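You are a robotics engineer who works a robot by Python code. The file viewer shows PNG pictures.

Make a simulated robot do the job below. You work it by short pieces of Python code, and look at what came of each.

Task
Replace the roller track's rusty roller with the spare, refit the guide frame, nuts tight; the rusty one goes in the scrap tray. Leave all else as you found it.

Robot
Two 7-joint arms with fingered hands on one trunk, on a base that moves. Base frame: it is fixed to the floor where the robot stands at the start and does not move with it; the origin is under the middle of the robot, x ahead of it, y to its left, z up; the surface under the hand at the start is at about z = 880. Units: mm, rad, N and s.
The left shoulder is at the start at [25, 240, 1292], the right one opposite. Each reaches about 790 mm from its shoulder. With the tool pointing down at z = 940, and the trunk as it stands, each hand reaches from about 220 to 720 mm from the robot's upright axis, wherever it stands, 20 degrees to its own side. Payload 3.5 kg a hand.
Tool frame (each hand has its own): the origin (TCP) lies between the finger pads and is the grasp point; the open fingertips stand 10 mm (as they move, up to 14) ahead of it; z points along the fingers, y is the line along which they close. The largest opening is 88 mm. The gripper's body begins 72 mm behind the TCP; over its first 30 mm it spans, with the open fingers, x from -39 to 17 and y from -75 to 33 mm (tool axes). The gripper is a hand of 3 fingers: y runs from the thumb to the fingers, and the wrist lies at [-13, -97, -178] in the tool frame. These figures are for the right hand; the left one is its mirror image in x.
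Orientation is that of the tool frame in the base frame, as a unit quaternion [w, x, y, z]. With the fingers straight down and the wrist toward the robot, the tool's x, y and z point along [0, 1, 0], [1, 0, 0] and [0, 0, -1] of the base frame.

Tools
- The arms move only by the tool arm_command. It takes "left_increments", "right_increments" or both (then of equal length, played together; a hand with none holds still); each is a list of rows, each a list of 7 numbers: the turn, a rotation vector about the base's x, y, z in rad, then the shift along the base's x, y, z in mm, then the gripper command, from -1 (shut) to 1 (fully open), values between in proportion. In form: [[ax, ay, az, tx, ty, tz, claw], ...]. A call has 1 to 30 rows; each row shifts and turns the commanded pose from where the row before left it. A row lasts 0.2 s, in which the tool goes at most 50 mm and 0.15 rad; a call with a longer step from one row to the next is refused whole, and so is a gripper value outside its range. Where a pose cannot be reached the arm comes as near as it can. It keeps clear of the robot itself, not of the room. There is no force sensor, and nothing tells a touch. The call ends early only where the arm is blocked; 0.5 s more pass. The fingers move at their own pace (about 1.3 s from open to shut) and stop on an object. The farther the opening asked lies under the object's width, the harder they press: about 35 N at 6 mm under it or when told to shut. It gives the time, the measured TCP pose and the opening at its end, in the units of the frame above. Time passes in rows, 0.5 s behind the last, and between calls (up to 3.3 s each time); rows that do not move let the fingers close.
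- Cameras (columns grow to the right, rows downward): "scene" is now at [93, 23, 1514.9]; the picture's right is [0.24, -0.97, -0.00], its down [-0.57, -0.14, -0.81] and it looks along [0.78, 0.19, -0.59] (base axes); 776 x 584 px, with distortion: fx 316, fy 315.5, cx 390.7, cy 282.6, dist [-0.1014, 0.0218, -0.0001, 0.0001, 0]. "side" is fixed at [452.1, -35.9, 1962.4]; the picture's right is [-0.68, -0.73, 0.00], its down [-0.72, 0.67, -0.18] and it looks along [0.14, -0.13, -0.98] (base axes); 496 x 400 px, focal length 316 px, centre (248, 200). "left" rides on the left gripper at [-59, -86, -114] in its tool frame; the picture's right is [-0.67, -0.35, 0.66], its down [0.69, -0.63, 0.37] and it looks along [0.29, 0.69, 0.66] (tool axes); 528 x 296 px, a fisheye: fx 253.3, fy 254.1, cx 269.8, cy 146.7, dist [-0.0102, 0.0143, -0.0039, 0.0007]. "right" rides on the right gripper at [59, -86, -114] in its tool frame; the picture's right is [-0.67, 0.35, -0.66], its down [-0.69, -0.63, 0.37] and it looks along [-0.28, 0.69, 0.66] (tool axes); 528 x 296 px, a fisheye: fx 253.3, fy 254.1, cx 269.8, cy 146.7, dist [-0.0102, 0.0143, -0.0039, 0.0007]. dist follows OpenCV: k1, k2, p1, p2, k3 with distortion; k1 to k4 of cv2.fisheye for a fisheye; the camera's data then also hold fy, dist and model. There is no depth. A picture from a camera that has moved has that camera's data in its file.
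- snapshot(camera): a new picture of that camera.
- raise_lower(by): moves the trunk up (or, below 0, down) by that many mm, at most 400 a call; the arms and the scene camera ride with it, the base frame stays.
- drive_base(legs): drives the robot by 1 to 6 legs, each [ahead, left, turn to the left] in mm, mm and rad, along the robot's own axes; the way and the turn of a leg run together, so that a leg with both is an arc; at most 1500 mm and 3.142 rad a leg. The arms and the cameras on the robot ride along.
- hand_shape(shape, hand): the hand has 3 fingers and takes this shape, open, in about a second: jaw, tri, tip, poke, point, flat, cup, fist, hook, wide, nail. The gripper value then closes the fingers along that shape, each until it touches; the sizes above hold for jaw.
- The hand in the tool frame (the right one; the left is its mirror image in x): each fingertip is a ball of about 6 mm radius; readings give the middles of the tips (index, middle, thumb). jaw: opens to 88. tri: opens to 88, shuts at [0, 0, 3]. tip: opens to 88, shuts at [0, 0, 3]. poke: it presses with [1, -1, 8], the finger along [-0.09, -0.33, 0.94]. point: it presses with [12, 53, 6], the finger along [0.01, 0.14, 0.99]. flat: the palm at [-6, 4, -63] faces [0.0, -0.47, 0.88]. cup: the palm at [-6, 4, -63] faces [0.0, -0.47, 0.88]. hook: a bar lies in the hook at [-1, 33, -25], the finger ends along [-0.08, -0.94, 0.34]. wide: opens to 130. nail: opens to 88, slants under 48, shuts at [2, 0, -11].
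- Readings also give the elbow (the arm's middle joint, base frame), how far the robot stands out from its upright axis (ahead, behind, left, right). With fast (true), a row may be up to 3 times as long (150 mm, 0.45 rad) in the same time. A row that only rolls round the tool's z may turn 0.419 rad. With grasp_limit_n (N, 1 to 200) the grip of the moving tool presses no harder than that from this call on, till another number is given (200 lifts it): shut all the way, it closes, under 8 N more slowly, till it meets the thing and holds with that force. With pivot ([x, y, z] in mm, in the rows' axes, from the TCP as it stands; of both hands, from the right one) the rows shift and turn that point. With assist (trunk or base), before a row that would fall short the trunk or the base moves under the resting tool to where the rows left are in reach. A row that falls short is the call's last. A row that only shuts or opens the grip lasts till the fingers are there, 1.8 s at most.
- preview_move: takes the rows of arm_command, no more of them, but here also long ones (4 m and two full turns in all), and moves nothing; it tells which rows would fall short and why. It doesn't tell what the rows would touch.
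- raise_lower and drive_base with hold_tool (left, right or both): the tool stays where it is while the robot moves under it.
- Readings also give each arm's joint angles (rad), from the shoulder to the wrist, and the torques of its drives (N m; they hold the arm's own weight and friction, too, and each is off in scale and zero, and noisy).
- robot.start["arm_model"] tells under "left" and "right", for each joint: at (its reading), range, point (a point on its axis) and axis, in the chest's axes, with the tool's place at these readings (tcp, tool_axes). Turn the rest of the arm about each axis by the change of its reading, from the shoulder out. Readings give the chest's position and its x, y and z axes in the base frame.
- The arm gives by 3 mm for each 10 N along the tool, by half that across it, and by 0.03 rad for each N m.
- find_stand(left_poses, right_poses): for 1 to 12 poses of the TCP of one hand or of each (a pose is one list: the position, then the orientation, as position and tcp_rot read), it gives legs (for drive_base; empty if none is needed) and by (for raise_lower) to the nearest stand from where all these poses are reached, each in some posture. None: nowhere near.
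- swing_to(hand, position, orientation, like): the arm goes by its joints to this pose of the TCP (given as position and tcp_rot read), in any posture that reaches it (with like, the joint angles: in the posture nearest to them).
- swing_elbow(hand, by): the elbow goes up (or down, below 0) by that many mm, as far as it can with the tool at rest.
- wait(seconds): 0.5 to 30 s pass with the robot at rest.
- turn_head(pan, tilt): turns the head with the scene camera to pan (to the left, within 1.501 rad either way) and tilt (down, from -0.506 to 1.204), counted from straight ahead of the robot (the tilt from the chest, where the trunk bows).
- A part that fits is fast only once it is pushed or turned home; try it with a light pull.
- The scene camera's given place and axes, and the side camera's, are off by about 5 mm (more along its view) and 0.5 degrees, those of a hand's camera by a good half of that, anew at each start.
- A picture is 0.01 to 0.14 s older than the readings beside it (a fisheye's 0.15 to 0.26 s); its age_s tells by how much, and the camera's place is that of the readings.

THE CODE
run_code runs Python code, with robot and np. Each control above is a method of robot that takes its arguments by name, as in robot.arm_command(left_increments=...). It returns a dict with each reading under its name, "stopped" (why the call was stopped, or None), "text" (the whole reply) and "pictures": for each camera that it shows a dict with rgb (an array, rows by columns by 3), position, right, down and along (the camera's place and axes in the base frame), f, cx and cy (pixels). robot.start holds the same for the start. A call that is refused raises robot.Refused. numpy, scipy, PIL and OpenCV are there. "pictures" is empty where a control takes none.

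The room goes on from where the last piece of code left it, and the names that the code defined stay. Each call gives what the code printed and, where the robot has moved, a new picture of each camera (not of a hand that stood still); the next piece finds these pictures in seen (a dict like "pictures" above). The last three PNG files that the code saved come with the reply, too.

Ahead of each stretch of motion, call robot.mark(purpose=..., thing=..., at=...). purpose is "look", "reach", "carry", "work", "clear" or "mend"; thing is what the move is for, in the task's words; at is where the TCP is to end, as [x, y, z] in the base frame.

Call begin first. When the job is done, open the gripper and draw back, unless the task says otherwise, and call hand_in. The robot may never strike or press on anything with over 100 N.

Request:
begin()

```text
The code runs in /workdir/runs/start0.
time_s: 0.0
left_position: [389.6, 257.7, 1111.0]
left_tcp_rot: [0.0, 0.707, 0.707, -0.001]
left_finger_gap: 87.6
left_shape: jaw
left_fingertips: [[-5.1, 48.0, 2.1], [8.4, 49.0, 2.4], [-0.3, -49.6, 1.1]]
left_joint angles: [0.405, 0.738, -0.079, 2.395, 1.614, -2.454, 1.634]
left_joint torques: [6.29, 3.1, 4.32, 1.31, -0.12, 0.03, -0.14]
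left_elbow: [153.6, 429.4, 1093.3]
right_position: [396.5, -84.4, 1070.9]
right_tcp_rot: [0.0, 0.708, 0.707, -0.001]
right_finger_gap: 87.6
right_shape: jaw
right_fingertips: [[4.7, 49.0, 2.3], [-9.0, 49.6, 2.3], [-0.1, -50.1, 0.8]]
right_joint angles: [0.4, -0.108, -0.354, 2.232, 0.848, -2.67, 1.429]
right_joint torques: [7.94, -2.85, 1.05, 2.99, -0.02, 0.13, -0.02]
right_elbow: [148.7, -189.4, 1021.9]
trunk travel left (down, up): [-365.0, 90.0]
robot x, y, heading: [-1.1, 0.1, -0.002]
stands out: [460.0, 230.0, 506.0, 304.0]
chest position: [-20.9, 1.6, 1291.2]
chest axes: [[0.9997, 0.0, -0.0245], [0.0, 1.0, -0.001], [0.0245, 0.001, 0.9997]]
head pan, tilt: [0.237, 0.606]
at 0 s; pictures: scene, right, left, side
```

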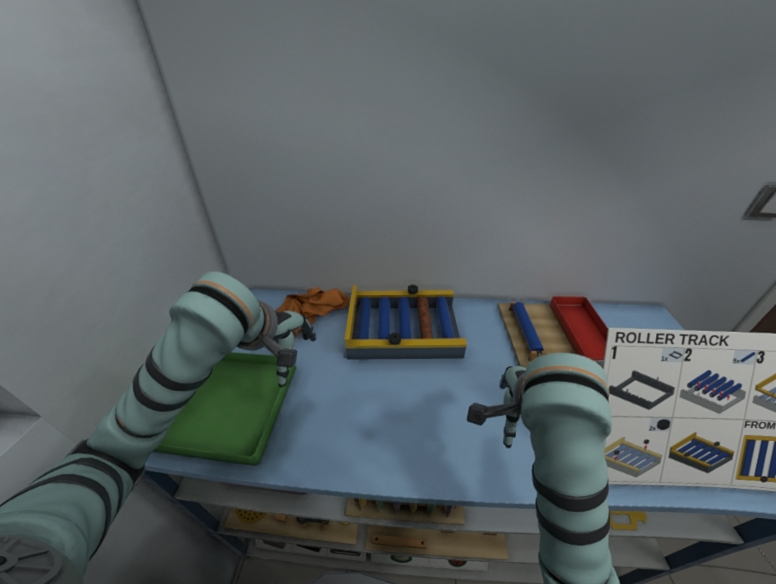

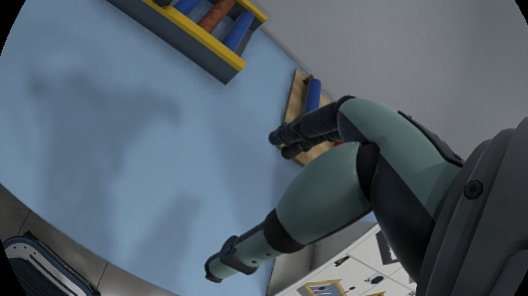

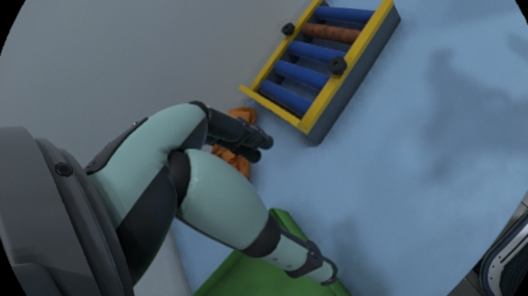

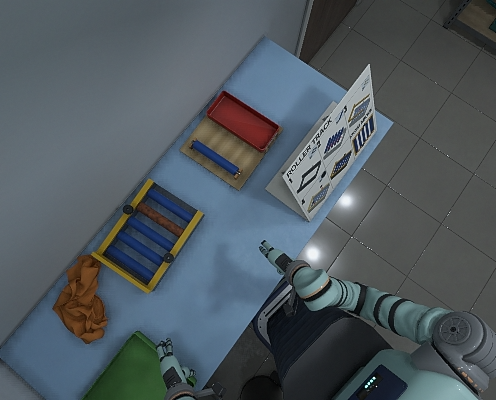

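```python
from PIL import Image
import cv2, json
S=robot.start
print(S.keys())
for k,p in S['pictures'].items():
    print(k,{a:(b if a!='rgb' else b.shape) for a,b in p.items()})
def crop(p,box,s,name):
    im=Image.fromarray(p['rgb']).crop(box)
    im=im.resize((int(im.width*s),int(im.height*s)),Image.BICUBIC); im.save(name)
crop(S['pictures']['scene'],(590,320,776,500),5,'a.png')
crop(S['pictures']['scene'],(330,270,630,380),5,'b.png')
crop(S['pictures']['side'],(70,60,390,310),4,'c.png')
print(S['arm_model'])
```

```text
dict_keys(['stopped', 'text', 'time_s', 'left_position', 'left_tcp_rot', 'left_finger_gap', 'left_shape', 'left_fingertips', 'left_joint angles', 'left_joint torques', 'left_elbow', 'right_position', 'right_tcp_rot', 'right_finger_gap', 'right_shape', 'right_fingertips', 'right_joint angles', 'right_joint torques', 'right_elbow', 'trunk travel left (down, up)', 'robot x, y, heading', 'stands out', 'chest position', 'chest axes', 'head pan, tilt', 'pictures', 'arm_model'])
scene {'position': array([  93. ,   23. , 1514.9]), 'right': array([ 0.2356, -0.9718, -0.0048]), 'down': array([-0.5735, -0.1351, -0.808 ]), 'along': array([ 0.7846,  0.1931, -0.5892]), 'f': 316.0, 'cx': 390.7, 'cy': 282.6, 'fy': 315.5, 'dist': array([-1.014e-01,  2.180e-02, -1.000e-04,  1.000e-04,  0.000e+00]), 'model': 'radial', 'age_s': 0.085, 'rgb': (584, 776, 3)}
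right {'position': array([ 310.8,  -25.1, 1185.4]), 'right': array([ 0.3476, -0.6694,  0.6566]), 'down': array([-0.631 , -0.685 , -0.3642]), 'along': array([ 0.6936, -0.2877, -0.6605]), 'f': 253.3, 'cx': 269.8, 'cy': 146.7, 'fy': 254.1, 'dist': array([-0.0102,  0.0143, -0.0039,  0.0007]), 'model': 'fisheye', 'age_s': 0.21, 'rgb': (296, 528, 3)}
left {'position': array([ 304.7,  197.7, 1225.4]), 'right': array([-0.3508, -0.6705, -0.6537]), 'down': array([-0.6296,  0.6856, -0.3654]), 'along': array([ 0.6932,  0.2835, -0.6627]), 'f': 253.3, 'cx': 269.8, 'cy': 146.7, 'fy': 254.1, 'dist': array([-0.0102,  0.0143, -0.0039,  0.0007]), 'model': 'fisheye', 'age_s': 0.202, 'rgb': (296, 528, 3)}
side {'position': array([ 452.1,  -35.9, 1962.4]), 'right': array([-0.6798, -0.7334,  0.    ]), 'down': array([-0.7209,  0.6682, -0.1841]), 'along': array([ 0.135 , -0.1252, -0.9829]), 'f': 316.0, 'cx': 248.0, 'cy': 200.0, 'age_s': 0.105, 'rgb': (400, 496, 3)}
{'left': {'at': [0.40457, 0.73775, -0.07854, 2.39407, 1.61443, -2.45446, 1.63363], 'range': [[-1.15192, 2.96706], [-0.40143, 2.56563], [-2.56563, 2.56563], [0.03491, 2.51327], [-2.86234, 2.86234], [-2.86234, 2.86234], [-3.00197, 3.00197]], 'point': [[38.0, 171.7, 1.3], [45.9, 238.6, 2.9], [78.2, 297.5, -57.5], [180.3, 429.8, -189.1], [240.8, 384.3, -130.2], [312.6, 268.2, 8.2], [346.8, 268.3, -34.9]], 'axis': [[0.0005, -0.955, -0.2965], [0.9187, -0.1167, 0.3773], [-0.3575, -0.6517, 0.669], [0.0952, -0.738, -0.668], [-0.3694, 0.597, -0.7121], [-0.9881, 0.0543, -0.1442], [-0.6207, -0.0009, 0.784]], 'slides': [False, False, False, False, False, False, False], 'tcp': [413.8, 255.7, -167.2], 'tool_axes': [[-0.0002, 1.0, 0.0009], [0.9997, 0.0002, 0.0239], [0.0239, 0.0009, -0.9997]]}, 'right': {'at': [0.39898, -0.10891, -0.35378, 2.23193, 0.84893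, -2.66983, 1.4296], 'range': [[-1.15192, 2.96706], [-0.40143, 2.56563], [-2.56563, 2.56563], [0.03491, 2.51327], [-2.86234, 2.86234], [-2.86234, 2.86234], [-3.00197, 3.00197]], 'point': [[38.0, -174.3, 1.0], [45.8, -241.2, 2.4], [78.1, -229.4, -81.1], [176.9, -188.9, -265.1], [237.9, -152.9, -200.3], [319.5, -99.7, -32.1], [353.6, -99.7, -75.2]], 'axis': [[-0.0004, -0.9556, 0.2946], [-0.9209, -0.1145, -0.3727], [0.3579, 0.1309, -0.9245], [0.4641, -0.8841, 0.0544], [0.4198, 0.2736, 0.8654], [0.9825, -0.1229, 0.1402], [0.6209, -0.0003, -0.7839]], 'slides': [False, False, False, False, False, False, False], 'tcp': [420.6, -87.0, -207.5], 'tool_axes': [[0.001, 1.0, 0.0004], [0.9997, -0.001, 0.0242], [0.0242, 0.0004, -0.9997]]}}
at 0 s; pictures: a.png, b.png, c.png
```

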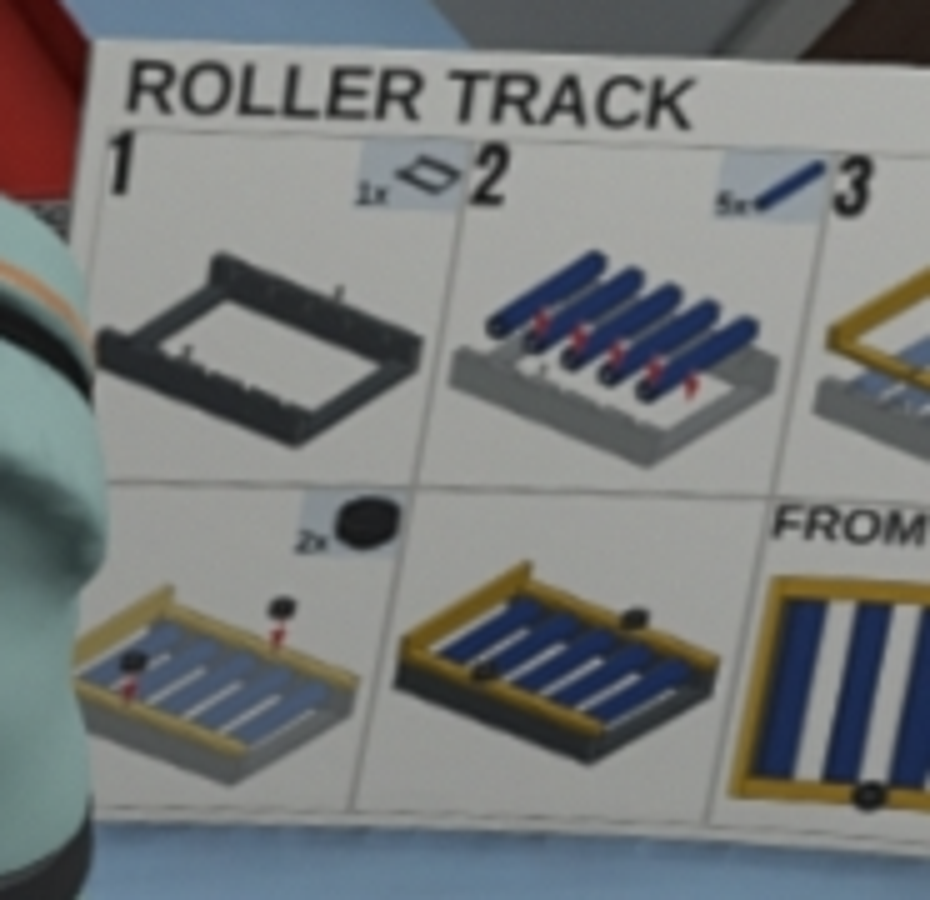

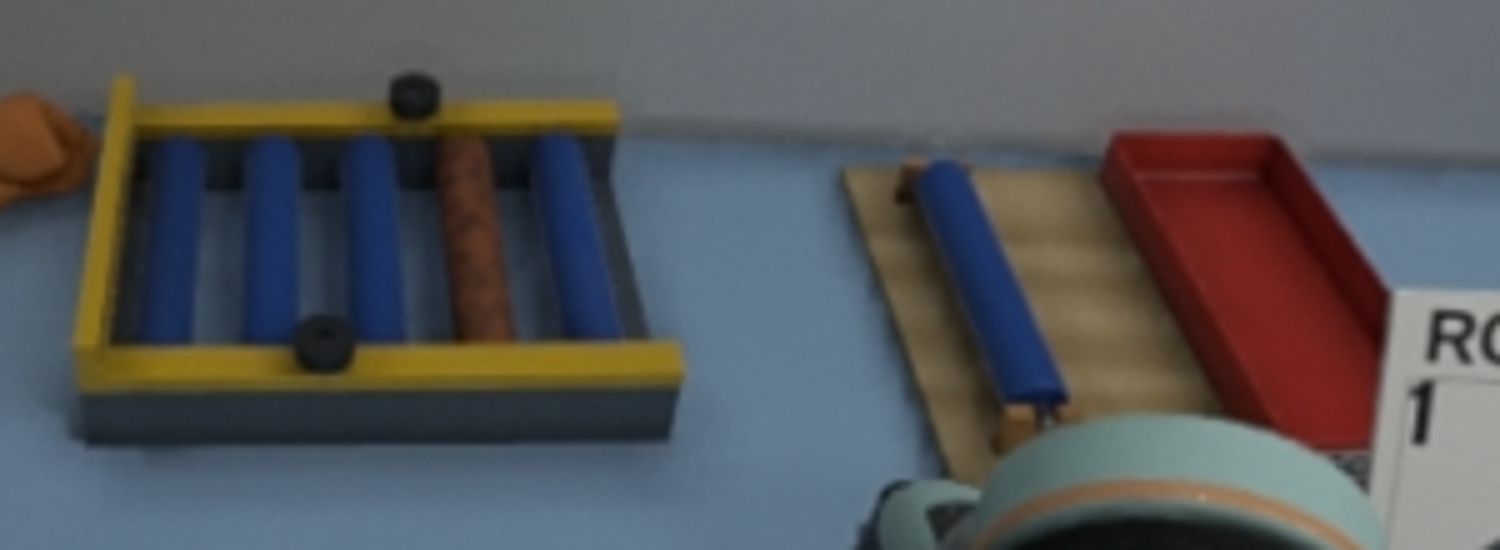

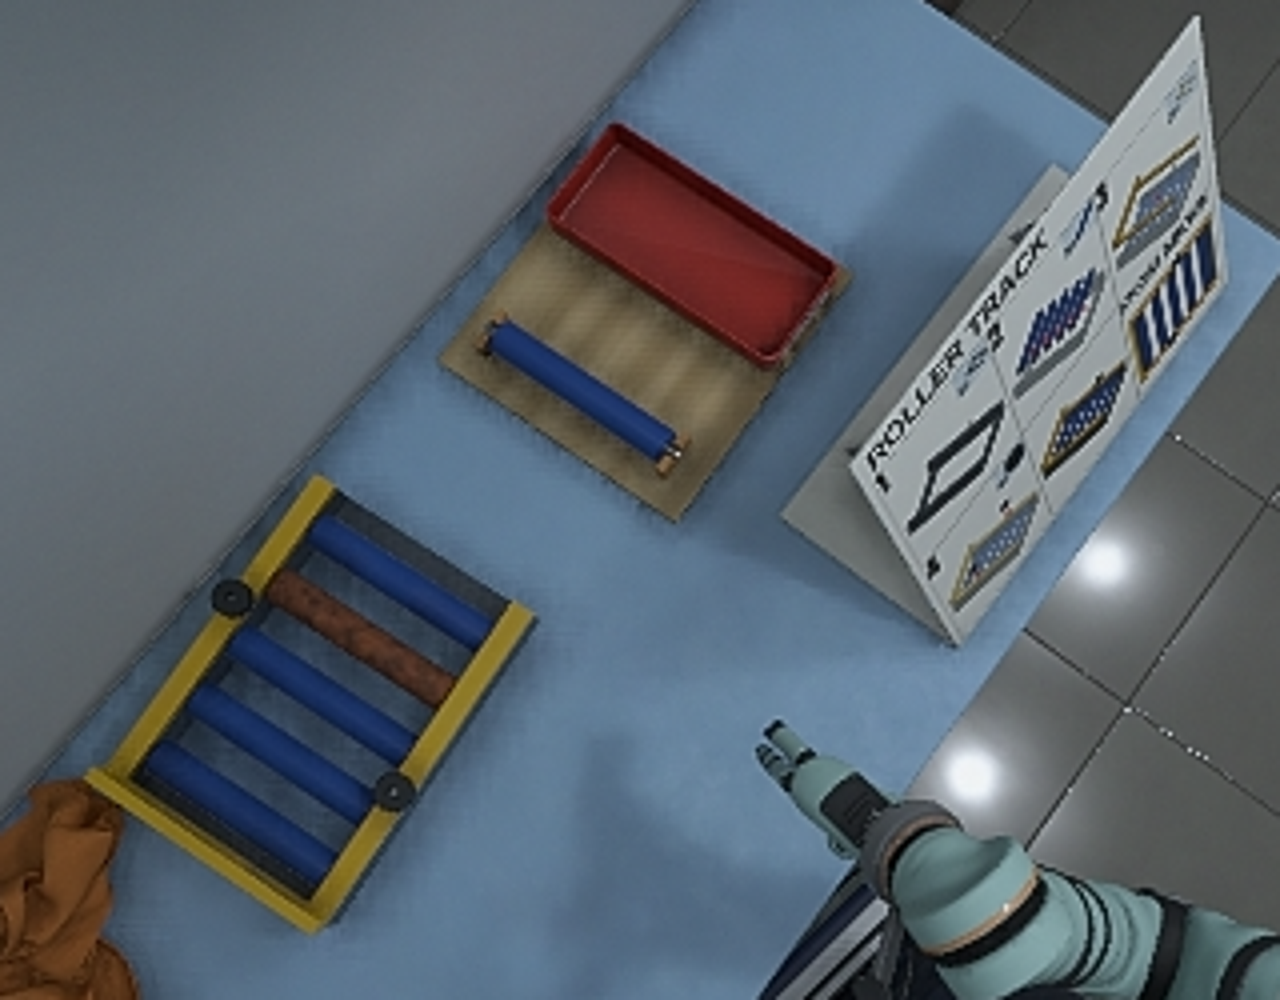

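```python
from scipy.spatial.transform import Rotation as Rot
from scipy.optimize import least_squares
from PIL import ImageDraw
np.set_printoptions(precision=3,suppress=True,linewidth=160)
def camR(p):
    R=np.array([p['right'],p['down'],p['along']],float)
    u,s,vt=np.linalg.svd(R); return u@vt
def proj(p,X):
    X=np.atleast_2d(np.array(X,float))
    c=(X-p['position'])@camR(p).T
    f=p['f'];fy=p.get('fy',f)
    m=p.get('model')
    if m=='fisheye':
        r=np.hypot(c[:,0],c[:,1]); th=np.arctan2(r,c[:,2]); k=p['dist']
        td=th*(1+k[0]*th**2+k[1]*th**4+k[2]*th**6+k[3]*th**8)
        x=c[:,0]/np.maximum(r,1e-9)*td;y=c[:,1]/np.maximum(r,1e-9)*td
    else:
        x=c[:,0]/c[:,2];y=c[:,1]/c[:,2]
        if m=='radial':
            k1,k2,p1,p2,k3=p['dist'];r2=x*x+y*y;g=1+k1*r2+k2*r2**2+k3*r2**3
            x,y=x*g+2*p1*x*y+p2*(r2+2*x*x),y*g+p1*(r2+2*y*y)+2*p2*x*y
    return np.stack([x*f+p['cx'],y*fy+p['cy']],1)
def ray(p,uv):
    f=p['f'];fy=p.get('fy',f)
    xd=(uv[0]-p['cx'])/f;yd=(uv[1]-p['cy'])/fy
    m=p.get('model')
    if m=='fisheye':
        td=np.hypot(xd,yd);k=p['dist'];th=td
        for i in range(20): th=td/(1+k[0]*th**2+k[1]*th**4+k[2]*th**6+k[3]*th**8)
        d=np.array([xd/max(td,1e-9)*np.sin(th),yd/max(td,1e-9)*np.sin(th),np.cos(th)])
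    else:
        x,y=xd,yd
        if m=='radial':
            k1,k2,p1,p2,k3=p['dist']
            for i in range(40):
                r2=x*x+y*y;g=1+k1*r2+k2*r2**2+k3*r2**3
                x,y=(xd-(2*p1*x*y+p2*(r2+2*x*x)))/g,(yd-(p1*(r2+2*y*y)+2*p2*x*y))/g
        d=np.array([x,y,1.]);d/=np.linalg.norm(d)
    return camR(p).T@d
def onz(p,uv,z):
    d=ray(p,uv);o=np.array(p['position']);return o+d*(z-o[2])/d[2]
def tri(*obs):
    A=np.zeros((3,3));b=np.zeros(3)
    for p,uv in obs:
        d=ray(p,uv);M=np.eye(3)-np.outer(d,d);A+=M;b+=M@p['position']
    X=np.linalg.solve(A,b)
    return X,[np.round(proj(p,X)[0]-uv,1) for p,uv in obs]
def zoom(p,box,s,name,pts=None,lines=None,grid=10,gain=1.0,gamma=1.0):
    a=p['rgb'].astype(float)/255
    a=(np.clip(a*gain,0,1)**gamma*255).astype(np.uint8)
    im=Image.fromarray(a).crop(box)
    im=im.resize((int(im.width*s),int(im.height*s)),Image.BICUBIC)
    d=ImageDraw.Draw(im)
    T=lambda u,v:((u+0.5-box[0])*s,(v+0.5-box[1])*s)
    if grid:
        for u in range((box[0]//grid+1)*grid,box[2],grid):
            x,_=T(u,0);d.line([(x,0),(x,8)],fill='white');d.text((x-8,9),str(u),fill='white')
        for v in range((box[1]//grid+1)*grid,box[3],grid):
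            _,y=T(0,v);d.line([(0,y),(8,y)],fill='white');d.text((10,y-5),str(v),fill='white')
    if pts is not None:
        for u,v in proj(p,pts):
            x,y=T(u,v);d.line([(x-5,y),(x+5,y)],fill='red');d.line([(x,y-5),(x,y+5)],fill='red')
    if lines is not None:
        for L in lines:
            L=np.array(L,float)
            if len(L)==2: L=np.linspace(L[0],L[1],12)
            d.line([T(u,v) for u,v in proj(p,L)],fill=(0,255,0))
    im.save(name)
def uvz(box,s,x,y): return np.array([x/s+box[0]-0.5,y/s+box[1]-0.5])
P0=S['pictures']
zoom(P0['scene'],(335,275,475,370),10,'a.png',gamma=0.7)
zoom(P0['side'],(85,170,215,300),9,'b.png',gamma=0.7)
zoom(P0['left'],(230,0,410,155),7,'c.png',gamma=0.7)
```

```text
at 0 s; pictures: a.png, b.png, c.png
```

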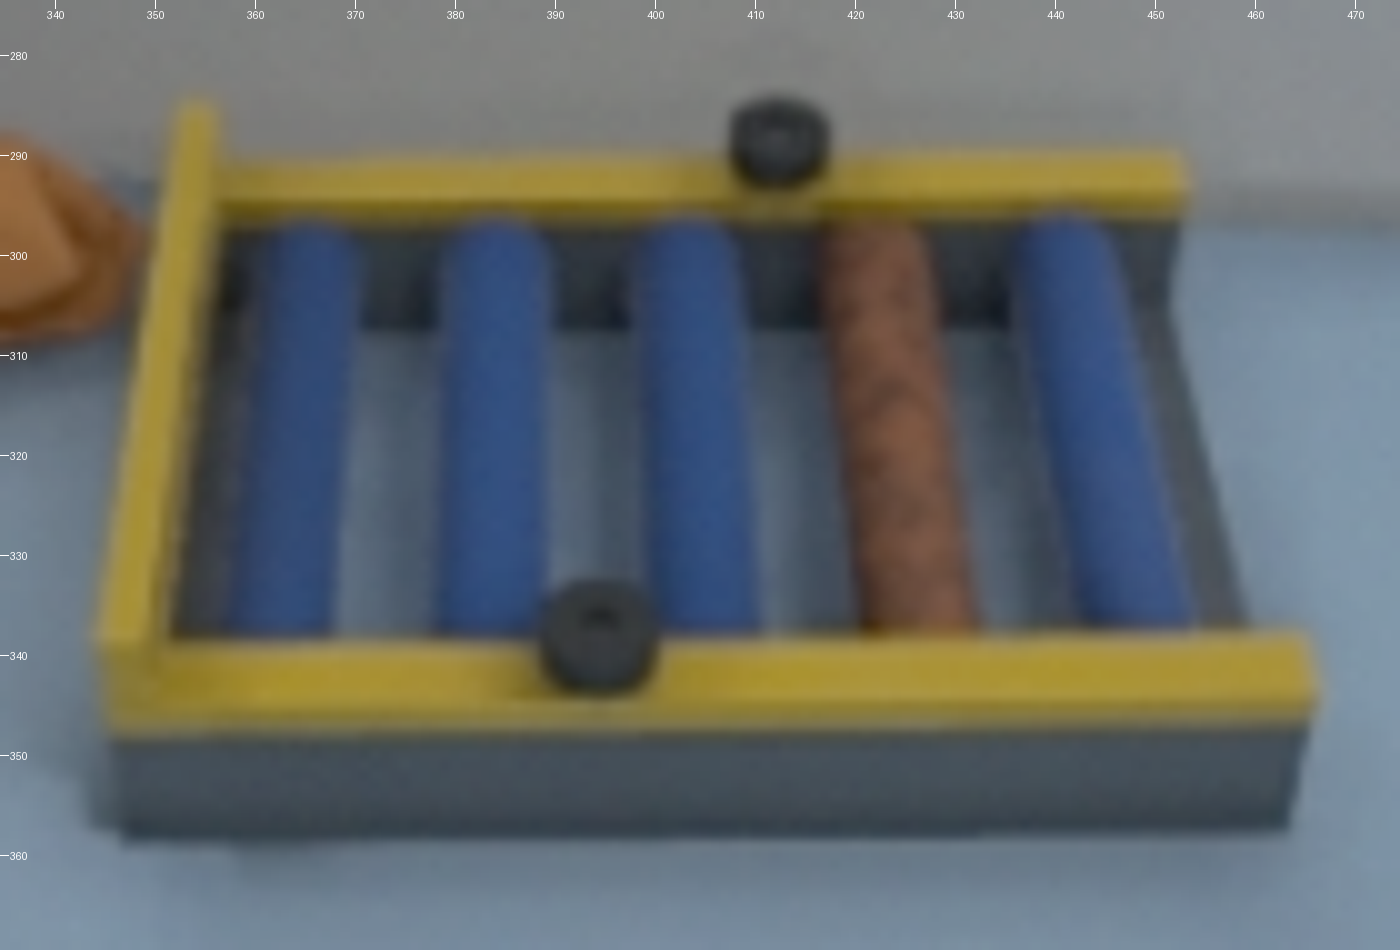

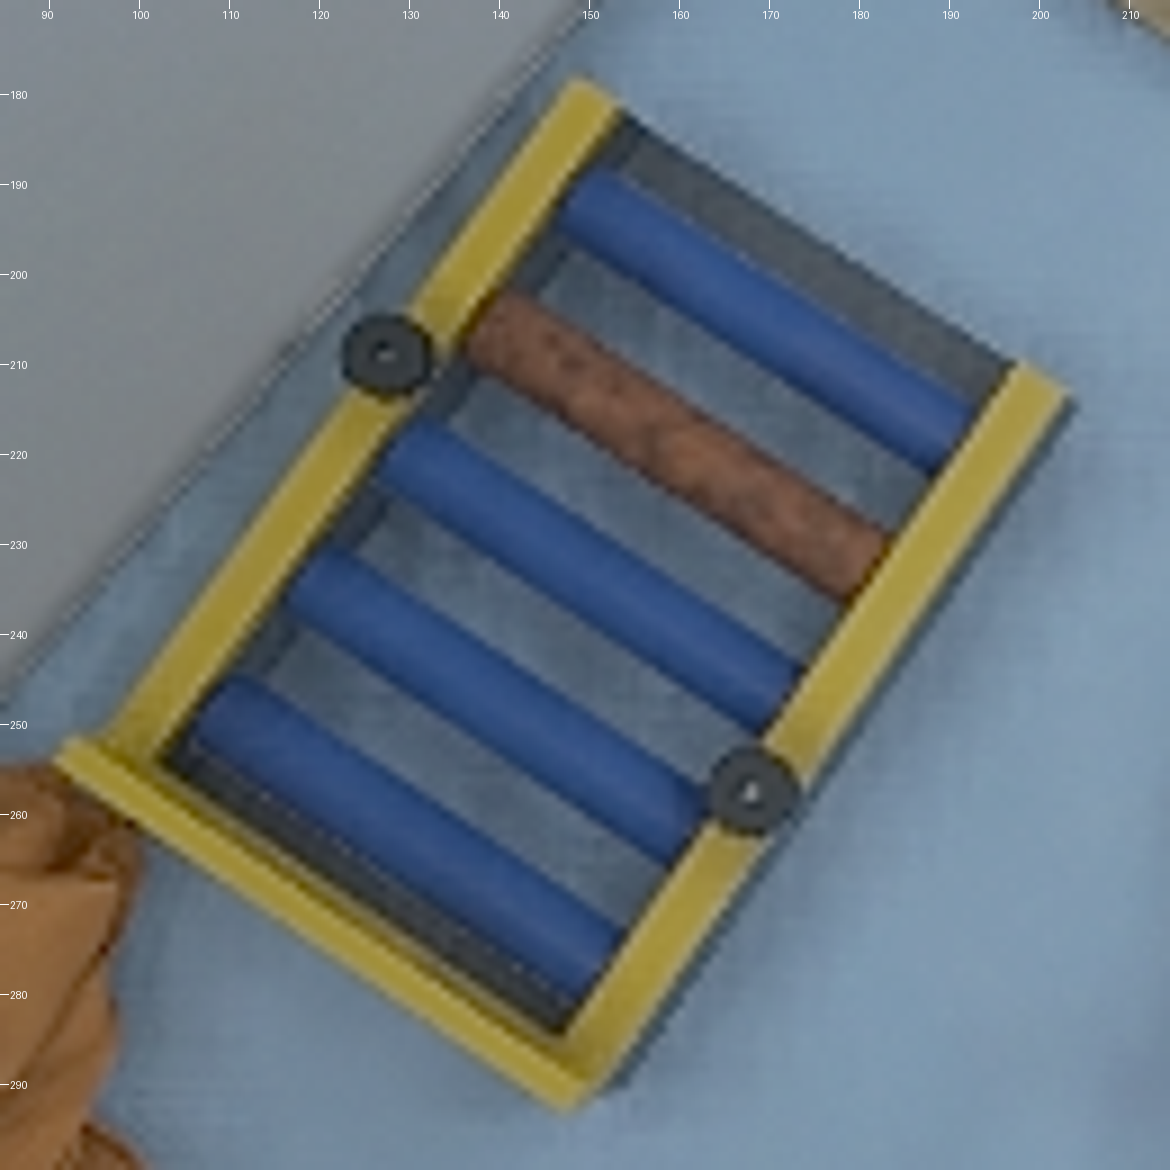

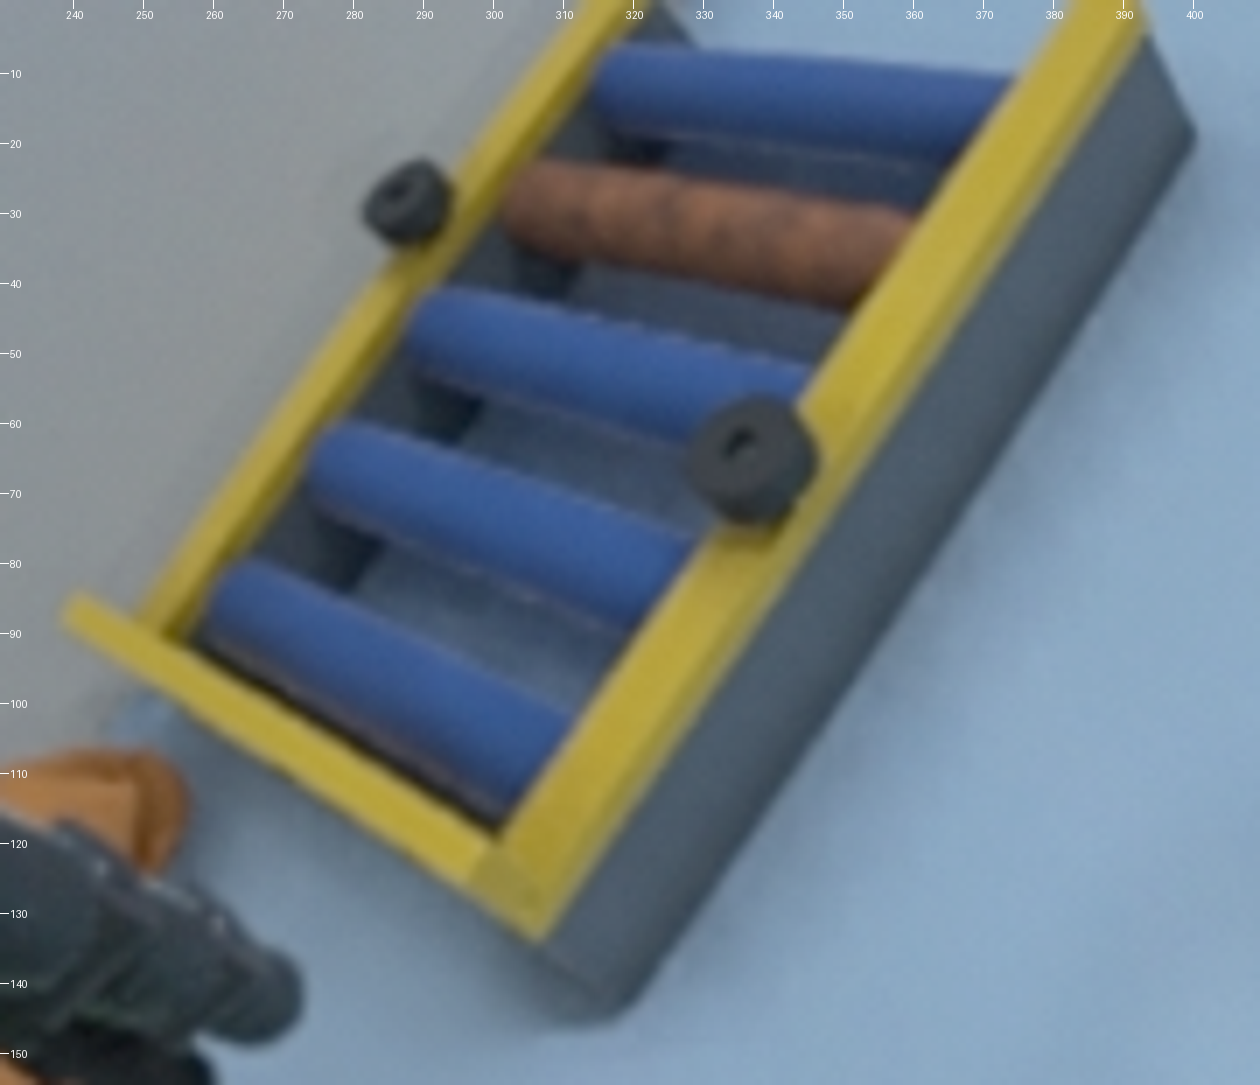

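```python
def snap(c,n=1):
    ps=[]
    for i in range(n):
        r=robot.snapshot(camera=c); ps.append(r['pictures'][c])
    p=dict(ps[-1]); p['rgb']=np.mean([q['rgb'].astype(float) for q in ps],0).round().astype(np.uint8)
    return p
r=robot.snapshot(camera='scene'); print(r['text']); print(np.abs(r['pictures']['scene']['rgb'].astype(int)-P0['scene']['rgb']).mean())
bs=((335,275,475,370),10);bd=((85,170,215,300),9);bl=((230,0,410,155),7)
sc,sd,lf,rt=P0['scene'],P0['side'],P0['left'],P0['right']
pts={
'nutN':((599,617),(752,791),(738,443)),
'nutF':((779,134),(387,354),(398,195)),
'wallNtopOuter':((98,642),(568,1112),(468,886)),
'wallFtopOuter':((180,100),(52,761),(60,622)),
'baseNL':((120,845),None,(622,1018)),
'baseNR':((1289,830),(1078,402),(1198,137)),
'railNRtopOut':((1320,700),(1068,392),None),
'railFRtopOut':((1183,152),(577,73),None),
}
for k,(a,b,c) in pts.items():
    o=[]
    if a:o.append((sc,uvz(*bs,*a)))
    if b:o.append((sd,uvz(*bd,*b)))
    if c:o.append((lf,uvz(*bl,*c)))
    print(k,*tri(*o))
zoom(rt,(95,0,345,170),5,'a.png',gamma=0.7)
```

```text
taken
0.7998789307065857
nutN [627.131 144.707 948.405] [array([0.5, 1.1]), array([ 0.3, -0. ]), array([-2.2, -0.3])]
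nutF [836.065 139.548 946.731] [array([-0. ,  0.5]), array([ 0.7, -0.4]), array([-1.4,  0.2])]
wallNtopOuter [587.485 261.358 949.817] [array([0.3, 1.5]), array([ 0., -0.]), array([-2.3, -0.8])]
wallFtopOuter [802.424 316.051 951.78 ] [array([-0.2,  0.9]), array([ 0.4, -0.6]), array([-1.4, -0.2])]
baseNL [587.997 264.274 874.936] [array([-0.1,  0.9]), array([-1. , -0.9])]
baseNR [665.428 -31.617 873.014] [array([0.4, 0.6]), array([1.1, 0.1]), array([-2.7,  0. ])]
railNRtopOut [662.592 -30.068 927.94 ] [array([-0.4, -0.1]), array([ 0.2, -0.2])]
railFRtopOut [876.482  23.617 932.578] [array([-0.7, -0.2]), array([ 0.6, -0.4])]
at 0 s; pictures: a.png
```

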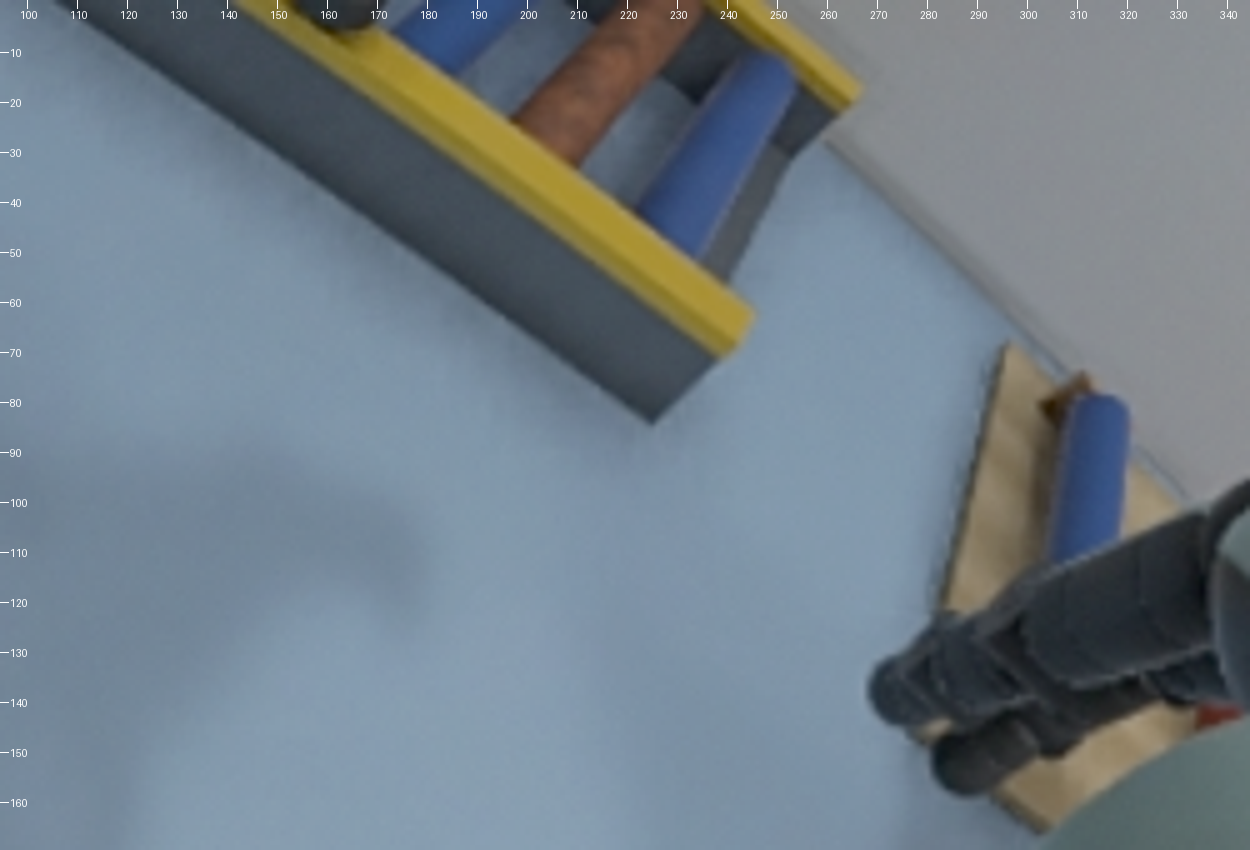

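```python
def ortho(p,z,xr,yr,s,name,step=50,gamma=0.8,pts=None):
    xs=np.arange(xr[1],xr[0],-1/s);ys=np.arange(yr[1],yr[0],-1/s)
    Y,X=np.meshgrid(ys,xs)
    uv=proj(p,np.stack([X.ravel(),Y.ravel(),np.full(X.size,z)],1)).astype(np.float32)
    im=cv2.remap(p['rgb'],uv[:,0].reshape(X.shape),uv[:,1].reshape(X.shape),cv2.INTER_CUBIC)
    im=((im/255.)**gamma*255).astype(np.uint8)
    im=Image.fromarray(im);d=ImageDraw.Draw(im)
    for x in range(int(np.ceil(xr[0]/step)*step),int(xr[1]),step):
        for y in range(int(np.ceil(yr[0]/step)*step),int(yr[1]),step):
            u,v=(yr[1]-y)*s,(xr[1]-x)*s
            d.line([(u-3,v),(u+3,v)],fill='white');d.line([(u,v-3),(u,v+3)],fill='white')
        d.text((2,(xr[1]-x)*s-5),str(x),fill='yellow')
    for y in range(int(np.ceil(yr[0]/step)*step),int(yr[1]),step): d.text(((yr[1]-y)*s-8,2),str(y),fill='yellow')
    if pts is not None:
        for q in pts:
            u,v=(yr[1]-q[1])*s,(xr[1]-q[0])*s
            d.line([(u-5,v),(u+5,v)],fill='red');d.line([(u,v-5),(u,v+5)],fill='red')
    im.save(name)
ortho(sd,876,(100,1000),(-800,800),1,'a.png')
ortho(sc,876,(100,1000),(-800,800),1,'b.png')
zoom(sd,(170,80,300,200),9,'c.png',gamma=0.7)
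```

```text
at 0 s; pictures: a.png, b.png, c.png
```

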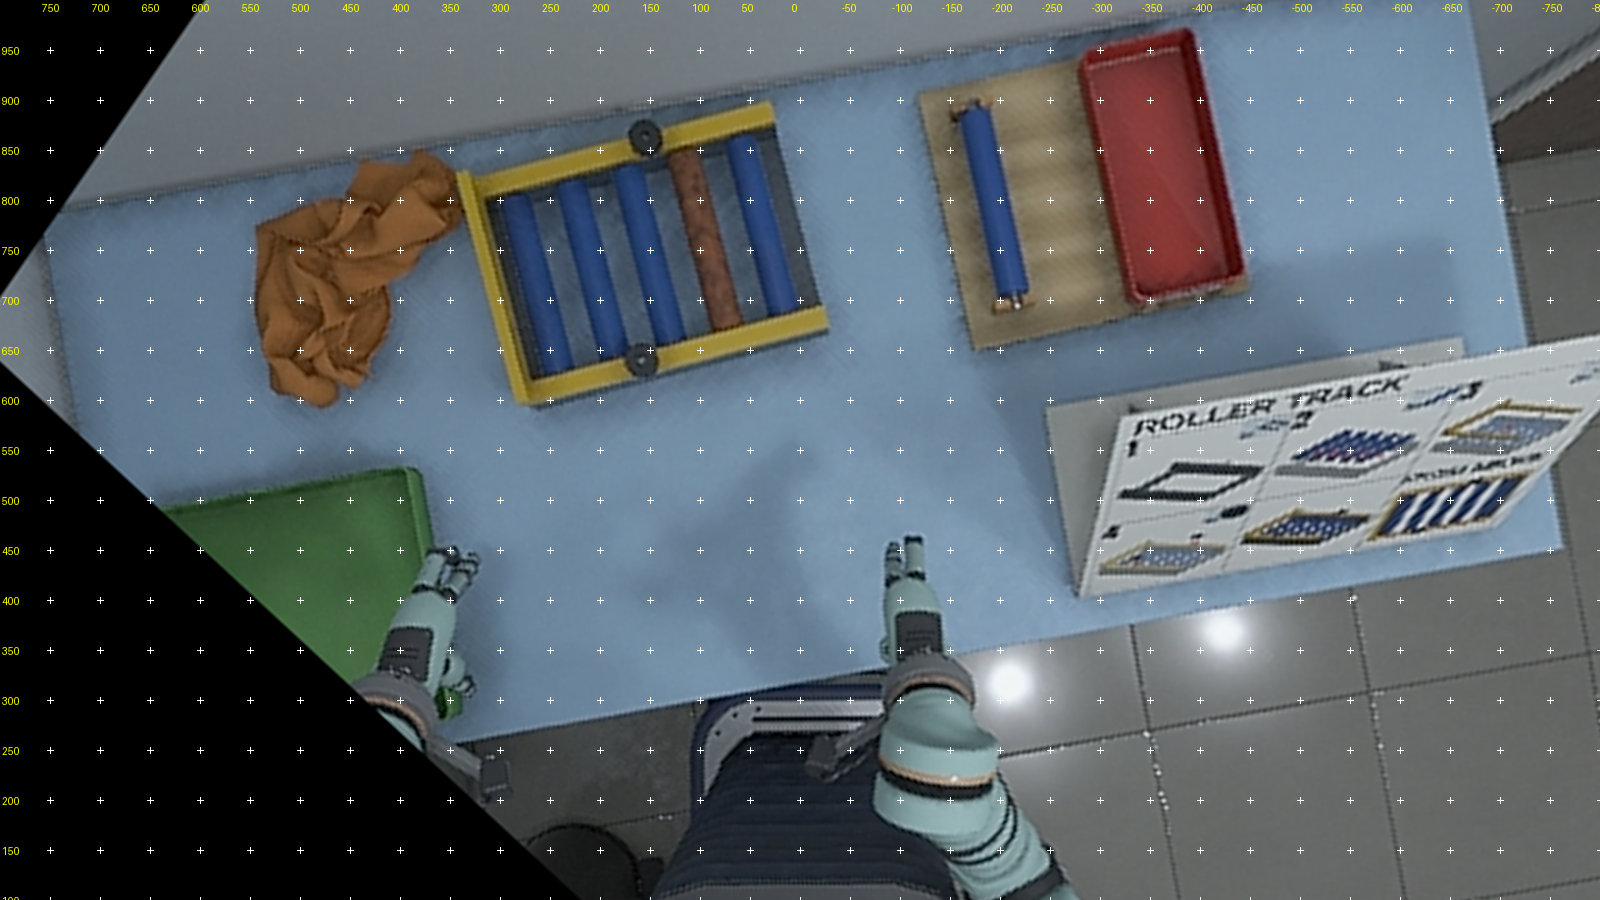

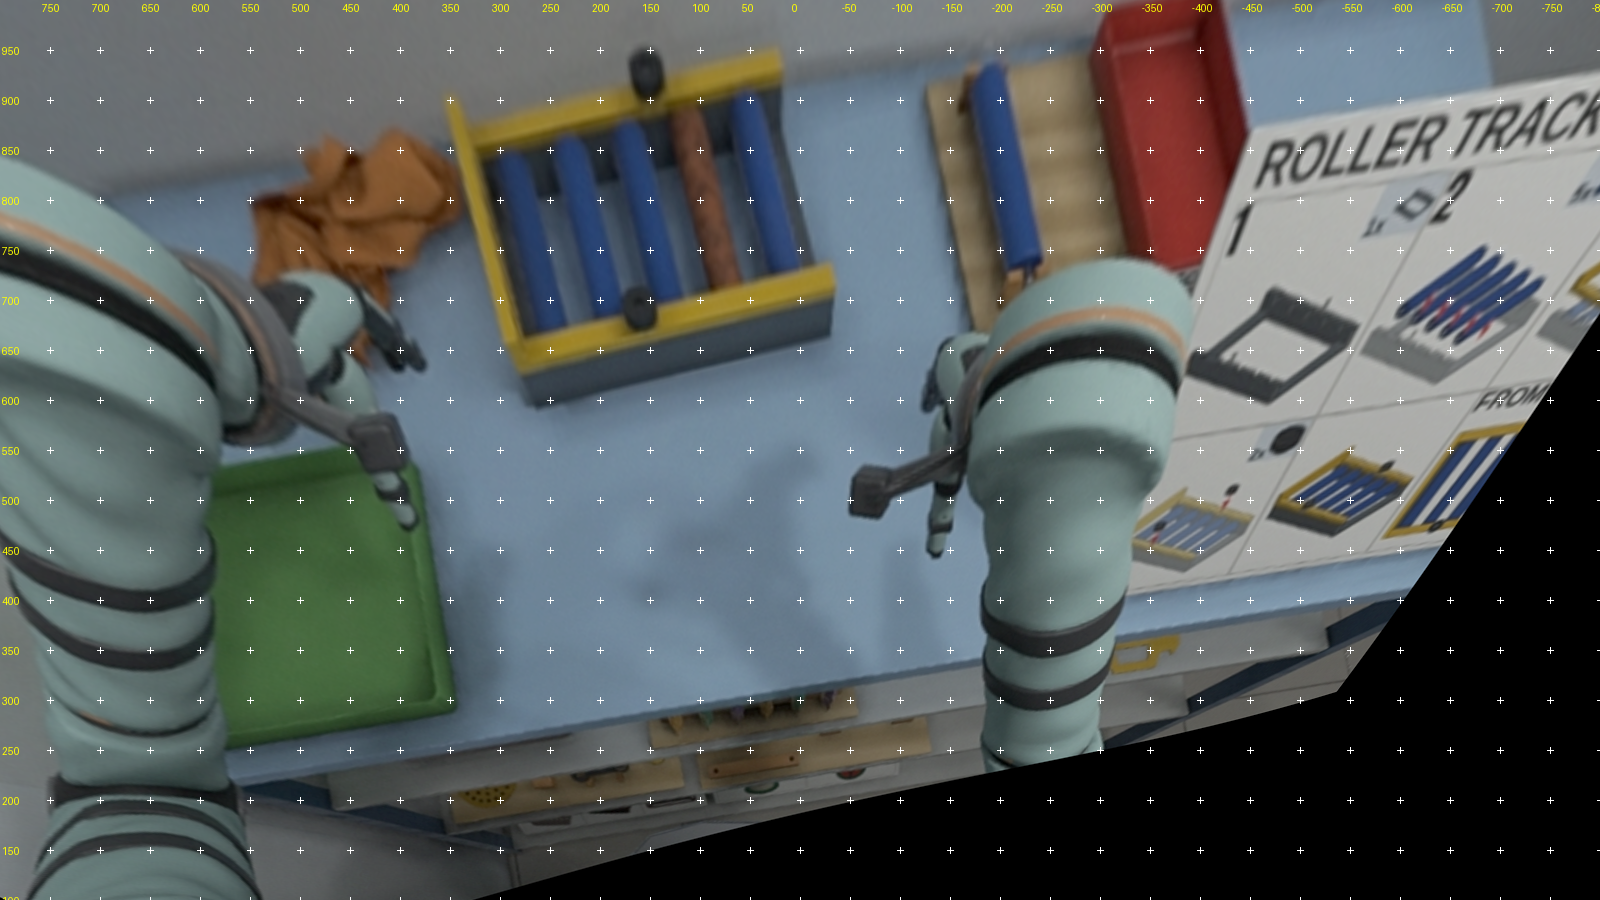

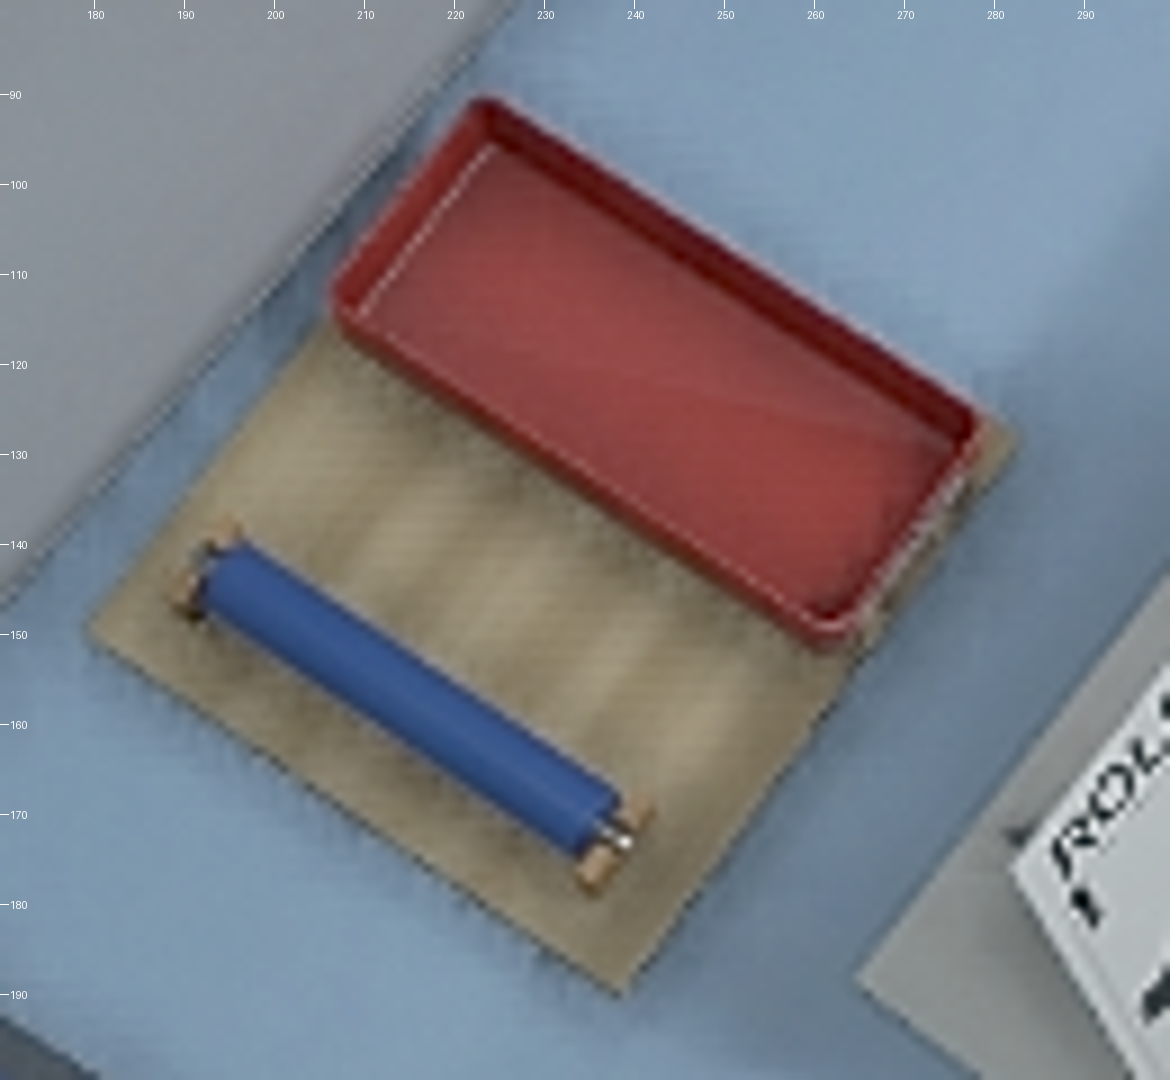

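```python
R0=np.array([[0,1,0],[1,0,0],[0,0,-1.]]).T
def Rz(a): return Rot.from_rotvec([0,0,a]).as_matrix()
def Rdown(yawdeg): return Rz(np.radians(yawdeg))@R0
def quat(R):
    q=Rot.from_matrix(R).as_quat(); return [float(q[3]),float(q[0]),float(q[1]),float(q[2])]
def q2R(q): return Rot.from_quat([q[1],q[2],q[3],q[0]]).as_matrix()
def pose(p,R): return [float(x) for x in p]+quat(R)
def fs(l=None,r=None):
    kw={}
    if l: kw['left_poses']=l
    if r: kw['right_poses']=r
    try:
        o=robot.find_stand(**kw); return o['text']
    except robot.Refused as e: return 'refused '+str(e)
nF=[836,140,942];nN=[627,145,942]
for h in 'lr':
  for ys in ([0],[-45,0,45],[-60,0,60],[0,45,90],[-90,-45,0]):
    print(h,ys,fs(**{h:[pose(nF,Rdown(14+y)) for y in ys]}))
print('rollers',fs(r=[pose([745,90,915],Rdown(104)),pose([785,-190,905],Rdown(104)),pose([820,-355,910],Rdown(104))]))
print('rollers',fs(r=[pose([745,90,915],Rdown(-76)),pose([785,-190,905],Rdown(-76)),pose([820,-355,910],Rdown(-76))]))
print('frame',fs(l=[pose([695,283,935],Rdown(-76))]))
```

```text
l [0] legs: [[0.0, 0.0, -1.047]]
by: -200.0
l [-45, 0, 45] legs: [[0.0, 0.0, -1.047]]
by: -200.0
l [-60, 0, 60] legs: [[0.0, 0.0, -1.047]]
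by: -200.0
l [0, 45, 90] legs: None
by: None
l [-90, -45, 0] legs: None
by: None
r [0] legs: [[75.0, -75.0, 0.0], [0.0, 0.0, 1.571]]
by: -100.0
r [-45, 0, 45] legs: [[75.0, -75.0, 0.0], [0.0, 0.0, 1.571]]
by: -200.0
r [-60, 0, 60] legs: [[75.0, -75.0, 0.0], [0.0, 0.0, 1.571]]
by: -200.0
r [0, 45, 90] legs: [[75.0, -75.0, 0.0], [0.0, 0.0, 1.571]]
by: -200.0
r [-90, -45, 0] legs: [[75.0, -75.0, 0.0], [0.0, 0.0, 1.571]]
by: -200.0
rollers legs: None
by: None
rollers legs: [[75.0, -150.0, 0.0], [0.0, 0.0, 1.571]]
by: -200.0
frame legs: [[0.0, 0.0, -1.047]]
by: -100.0
at 0 s; pictures: scene, side
```

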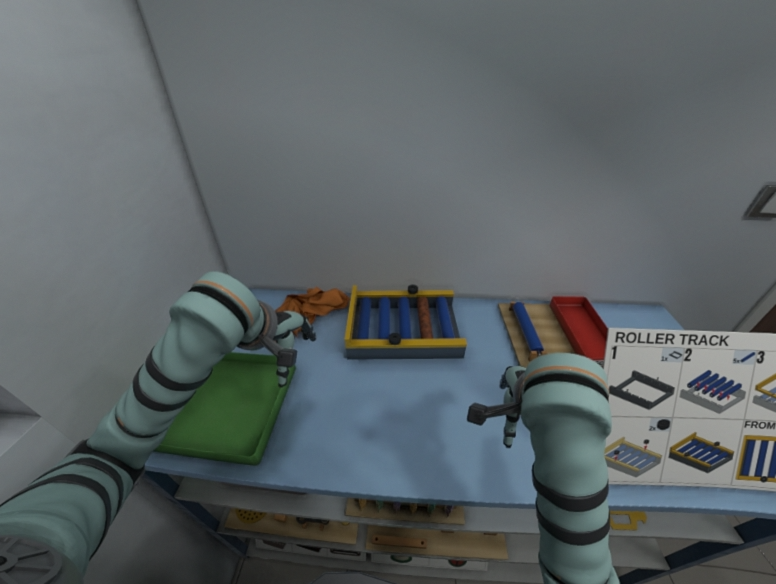

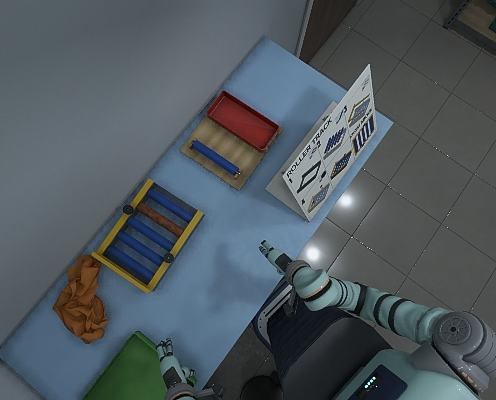

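```python
AM=S['arm_model']
def rod(a,t):
    K=np.array([[0,-a[2],a[1]],[a[2],0,-a[0]],[-a[1],a[0],0]]);return np.eye(3)+np.sin(t)*K+(1-np.cos(t))*K@K
MD={h:dict(at=np.array(AM[h]['at']),rng=np.array(AM[h]['range']),pt=np.array(AM[h]['point']),ax=np.array([np.array(a)/np.linalg.norm(a) for a in AM[h]['axis']]),tcp=np.array(AM[h]['tcp']),R=np.array(AM[h]['tool_axes']).T) for h in ('left','right')}
def fk(h,q):
    m=MD[h];R=np.eye(3);t=np.zeros(3);P=[];A=[]
    for i in range(7):
        P.append(R@m['pt'][i]+t);A.append(R@m['ax'][i])
        Ri=rod(m['ax'][i],q[i]-m['at'][i]);t=t+R@(m['pt'][i]-Ri@m['pt'][i]);R=R@Ri
    return R@m['tcp']+t,R@m['R'],np.array(P),np.array(A)
def ik(h,p,R,q0,it=60,w=0.0):
    m=MD[h];q=np.array(q0,float);lo=m['rng'][:,0]+0.03;hi=m['rng'][:,1]-0.03
    for k in range(it):
        x,Rx,P,A=fk(h,q)
        e=np.r_[(p-x)/200,Rot.from_matrix(R@Rx.T).as_rotvec()]
        if np.linalg.norm(e)<1e-3 and k>0:break
        J=np.vstack([np.cross(A,x-P).T/200,A.T])
        free=np.ones(7,bool)
        for _ in range(3):
            Jf=J*free;dq=Jf.T@np.linalg.solve(Jf@Jf.T+1e-3*np.eye(6),e)
            bad=((q+dq<lo)&(q<=lo+1e-6))|((q+dq>hi)&(q>=hi-1e-6))
            if not bad.any():break
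            free&=~bad
        dq*=min(1,0.3/max(np.abs(dq).max(),1e-9));q=np.clip(q+dq,lo,hi)
    return q,np.linalg.norm(e)
def chest(bx,by,hd,dz):
    Rb=Rz(np.radians(hd));return np.array([bx,by,0])+Rb@np.array([-20,1.5,1291.2+dz]),Rb@np.array(S['chest axes']).T
for h in ('left','right'):
    x,R,P,A=fk(h,S[h+'_joint angles']);c,Rc=np.array(S['chest position']),np.array(S['chest axes']).T
    print(c+Rc@x,S[h+'_position'],c+Rc@P[3],S[h+'_elbow'])
    q=np.array(S[h+'_joint angles'])
    for e in (0.07,0.3,0.6,1.0,2.48):
        q[3]=e;x,R,P,A=fk(h,q);print(e,np.linalg.norm(P[5]-P[1]))
# card
print('card TL',*tri((sc,np.array([608,328.])),(sd,np.array([282,176.]))))
print('card BL',onz(sd,(309,221),876),'foot',onz(sd,(265,188.5),878),'foot R',onz(sd,(334,101),878))
print('dark round thing',[onz(sd,(260,388),z) for z in (0,200,400)])
print('base front',[onz(sd,(256,322),z) for z in (100,200,300)],[onz(sd,(292,280),z) for z in (100,200,300)])
zoom(sd,(190,240,496,400),5,'a.png',gamma=0.5)
zoom(sc,(0,380,776,584),2,'b.png',gamma=0.5,grid=50)
```

```text
[ 388.647  256.888 1113.894] [389.6, 257.7, 1111.0] [ 154.815  431.24  1097.405] [153.6, 429.4, 1093.3]
0.07 588.6002229875194
0.3 588.9760284994584
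0.6 577.7932187042337
1.0 542.7982492408587
2.48 245.6256715434571
[ 394.765  -85.936 1073.85 ] [396.5, -84.4, 1070.9] [ 149.761 -187.786 1022.132] [148.7, -189.4, 1021.9]
0.07 588.6489631071441
0.3 589.0293888854252
0.6 577.8514639659361
1.0 542.8608179102077
2.48 245.67959037045605
card TL [ 550.645 -254.305 1138.257] [array([-1.1, -0.3]), array([ 0.6, -0.2])]
card BL [ 403.928 -278.634  876.   ] foot [ 590.587 -245.786  878.   ] foot R [ 658.191 -661.892  878.   ]
dark round thing [array([-122.153,  403.304,    0.   ]), array([-63.628, 358.542, 200.   ]), array([ -5.102, 313.78 , 400.   ])]
base front [array([168.474, 165.938, 100.   ]), array([183.703, 155.101, 200.   ]), array([198.932, 144.263, 300.   ])] [array([ 194.956, -141.065,  100.   ]), array([ 208.763, -135.418,  200.   ]), array([ 222.57 , -129.771,  300.   ])]
at 0 s; pictures: a.png, b.png
```

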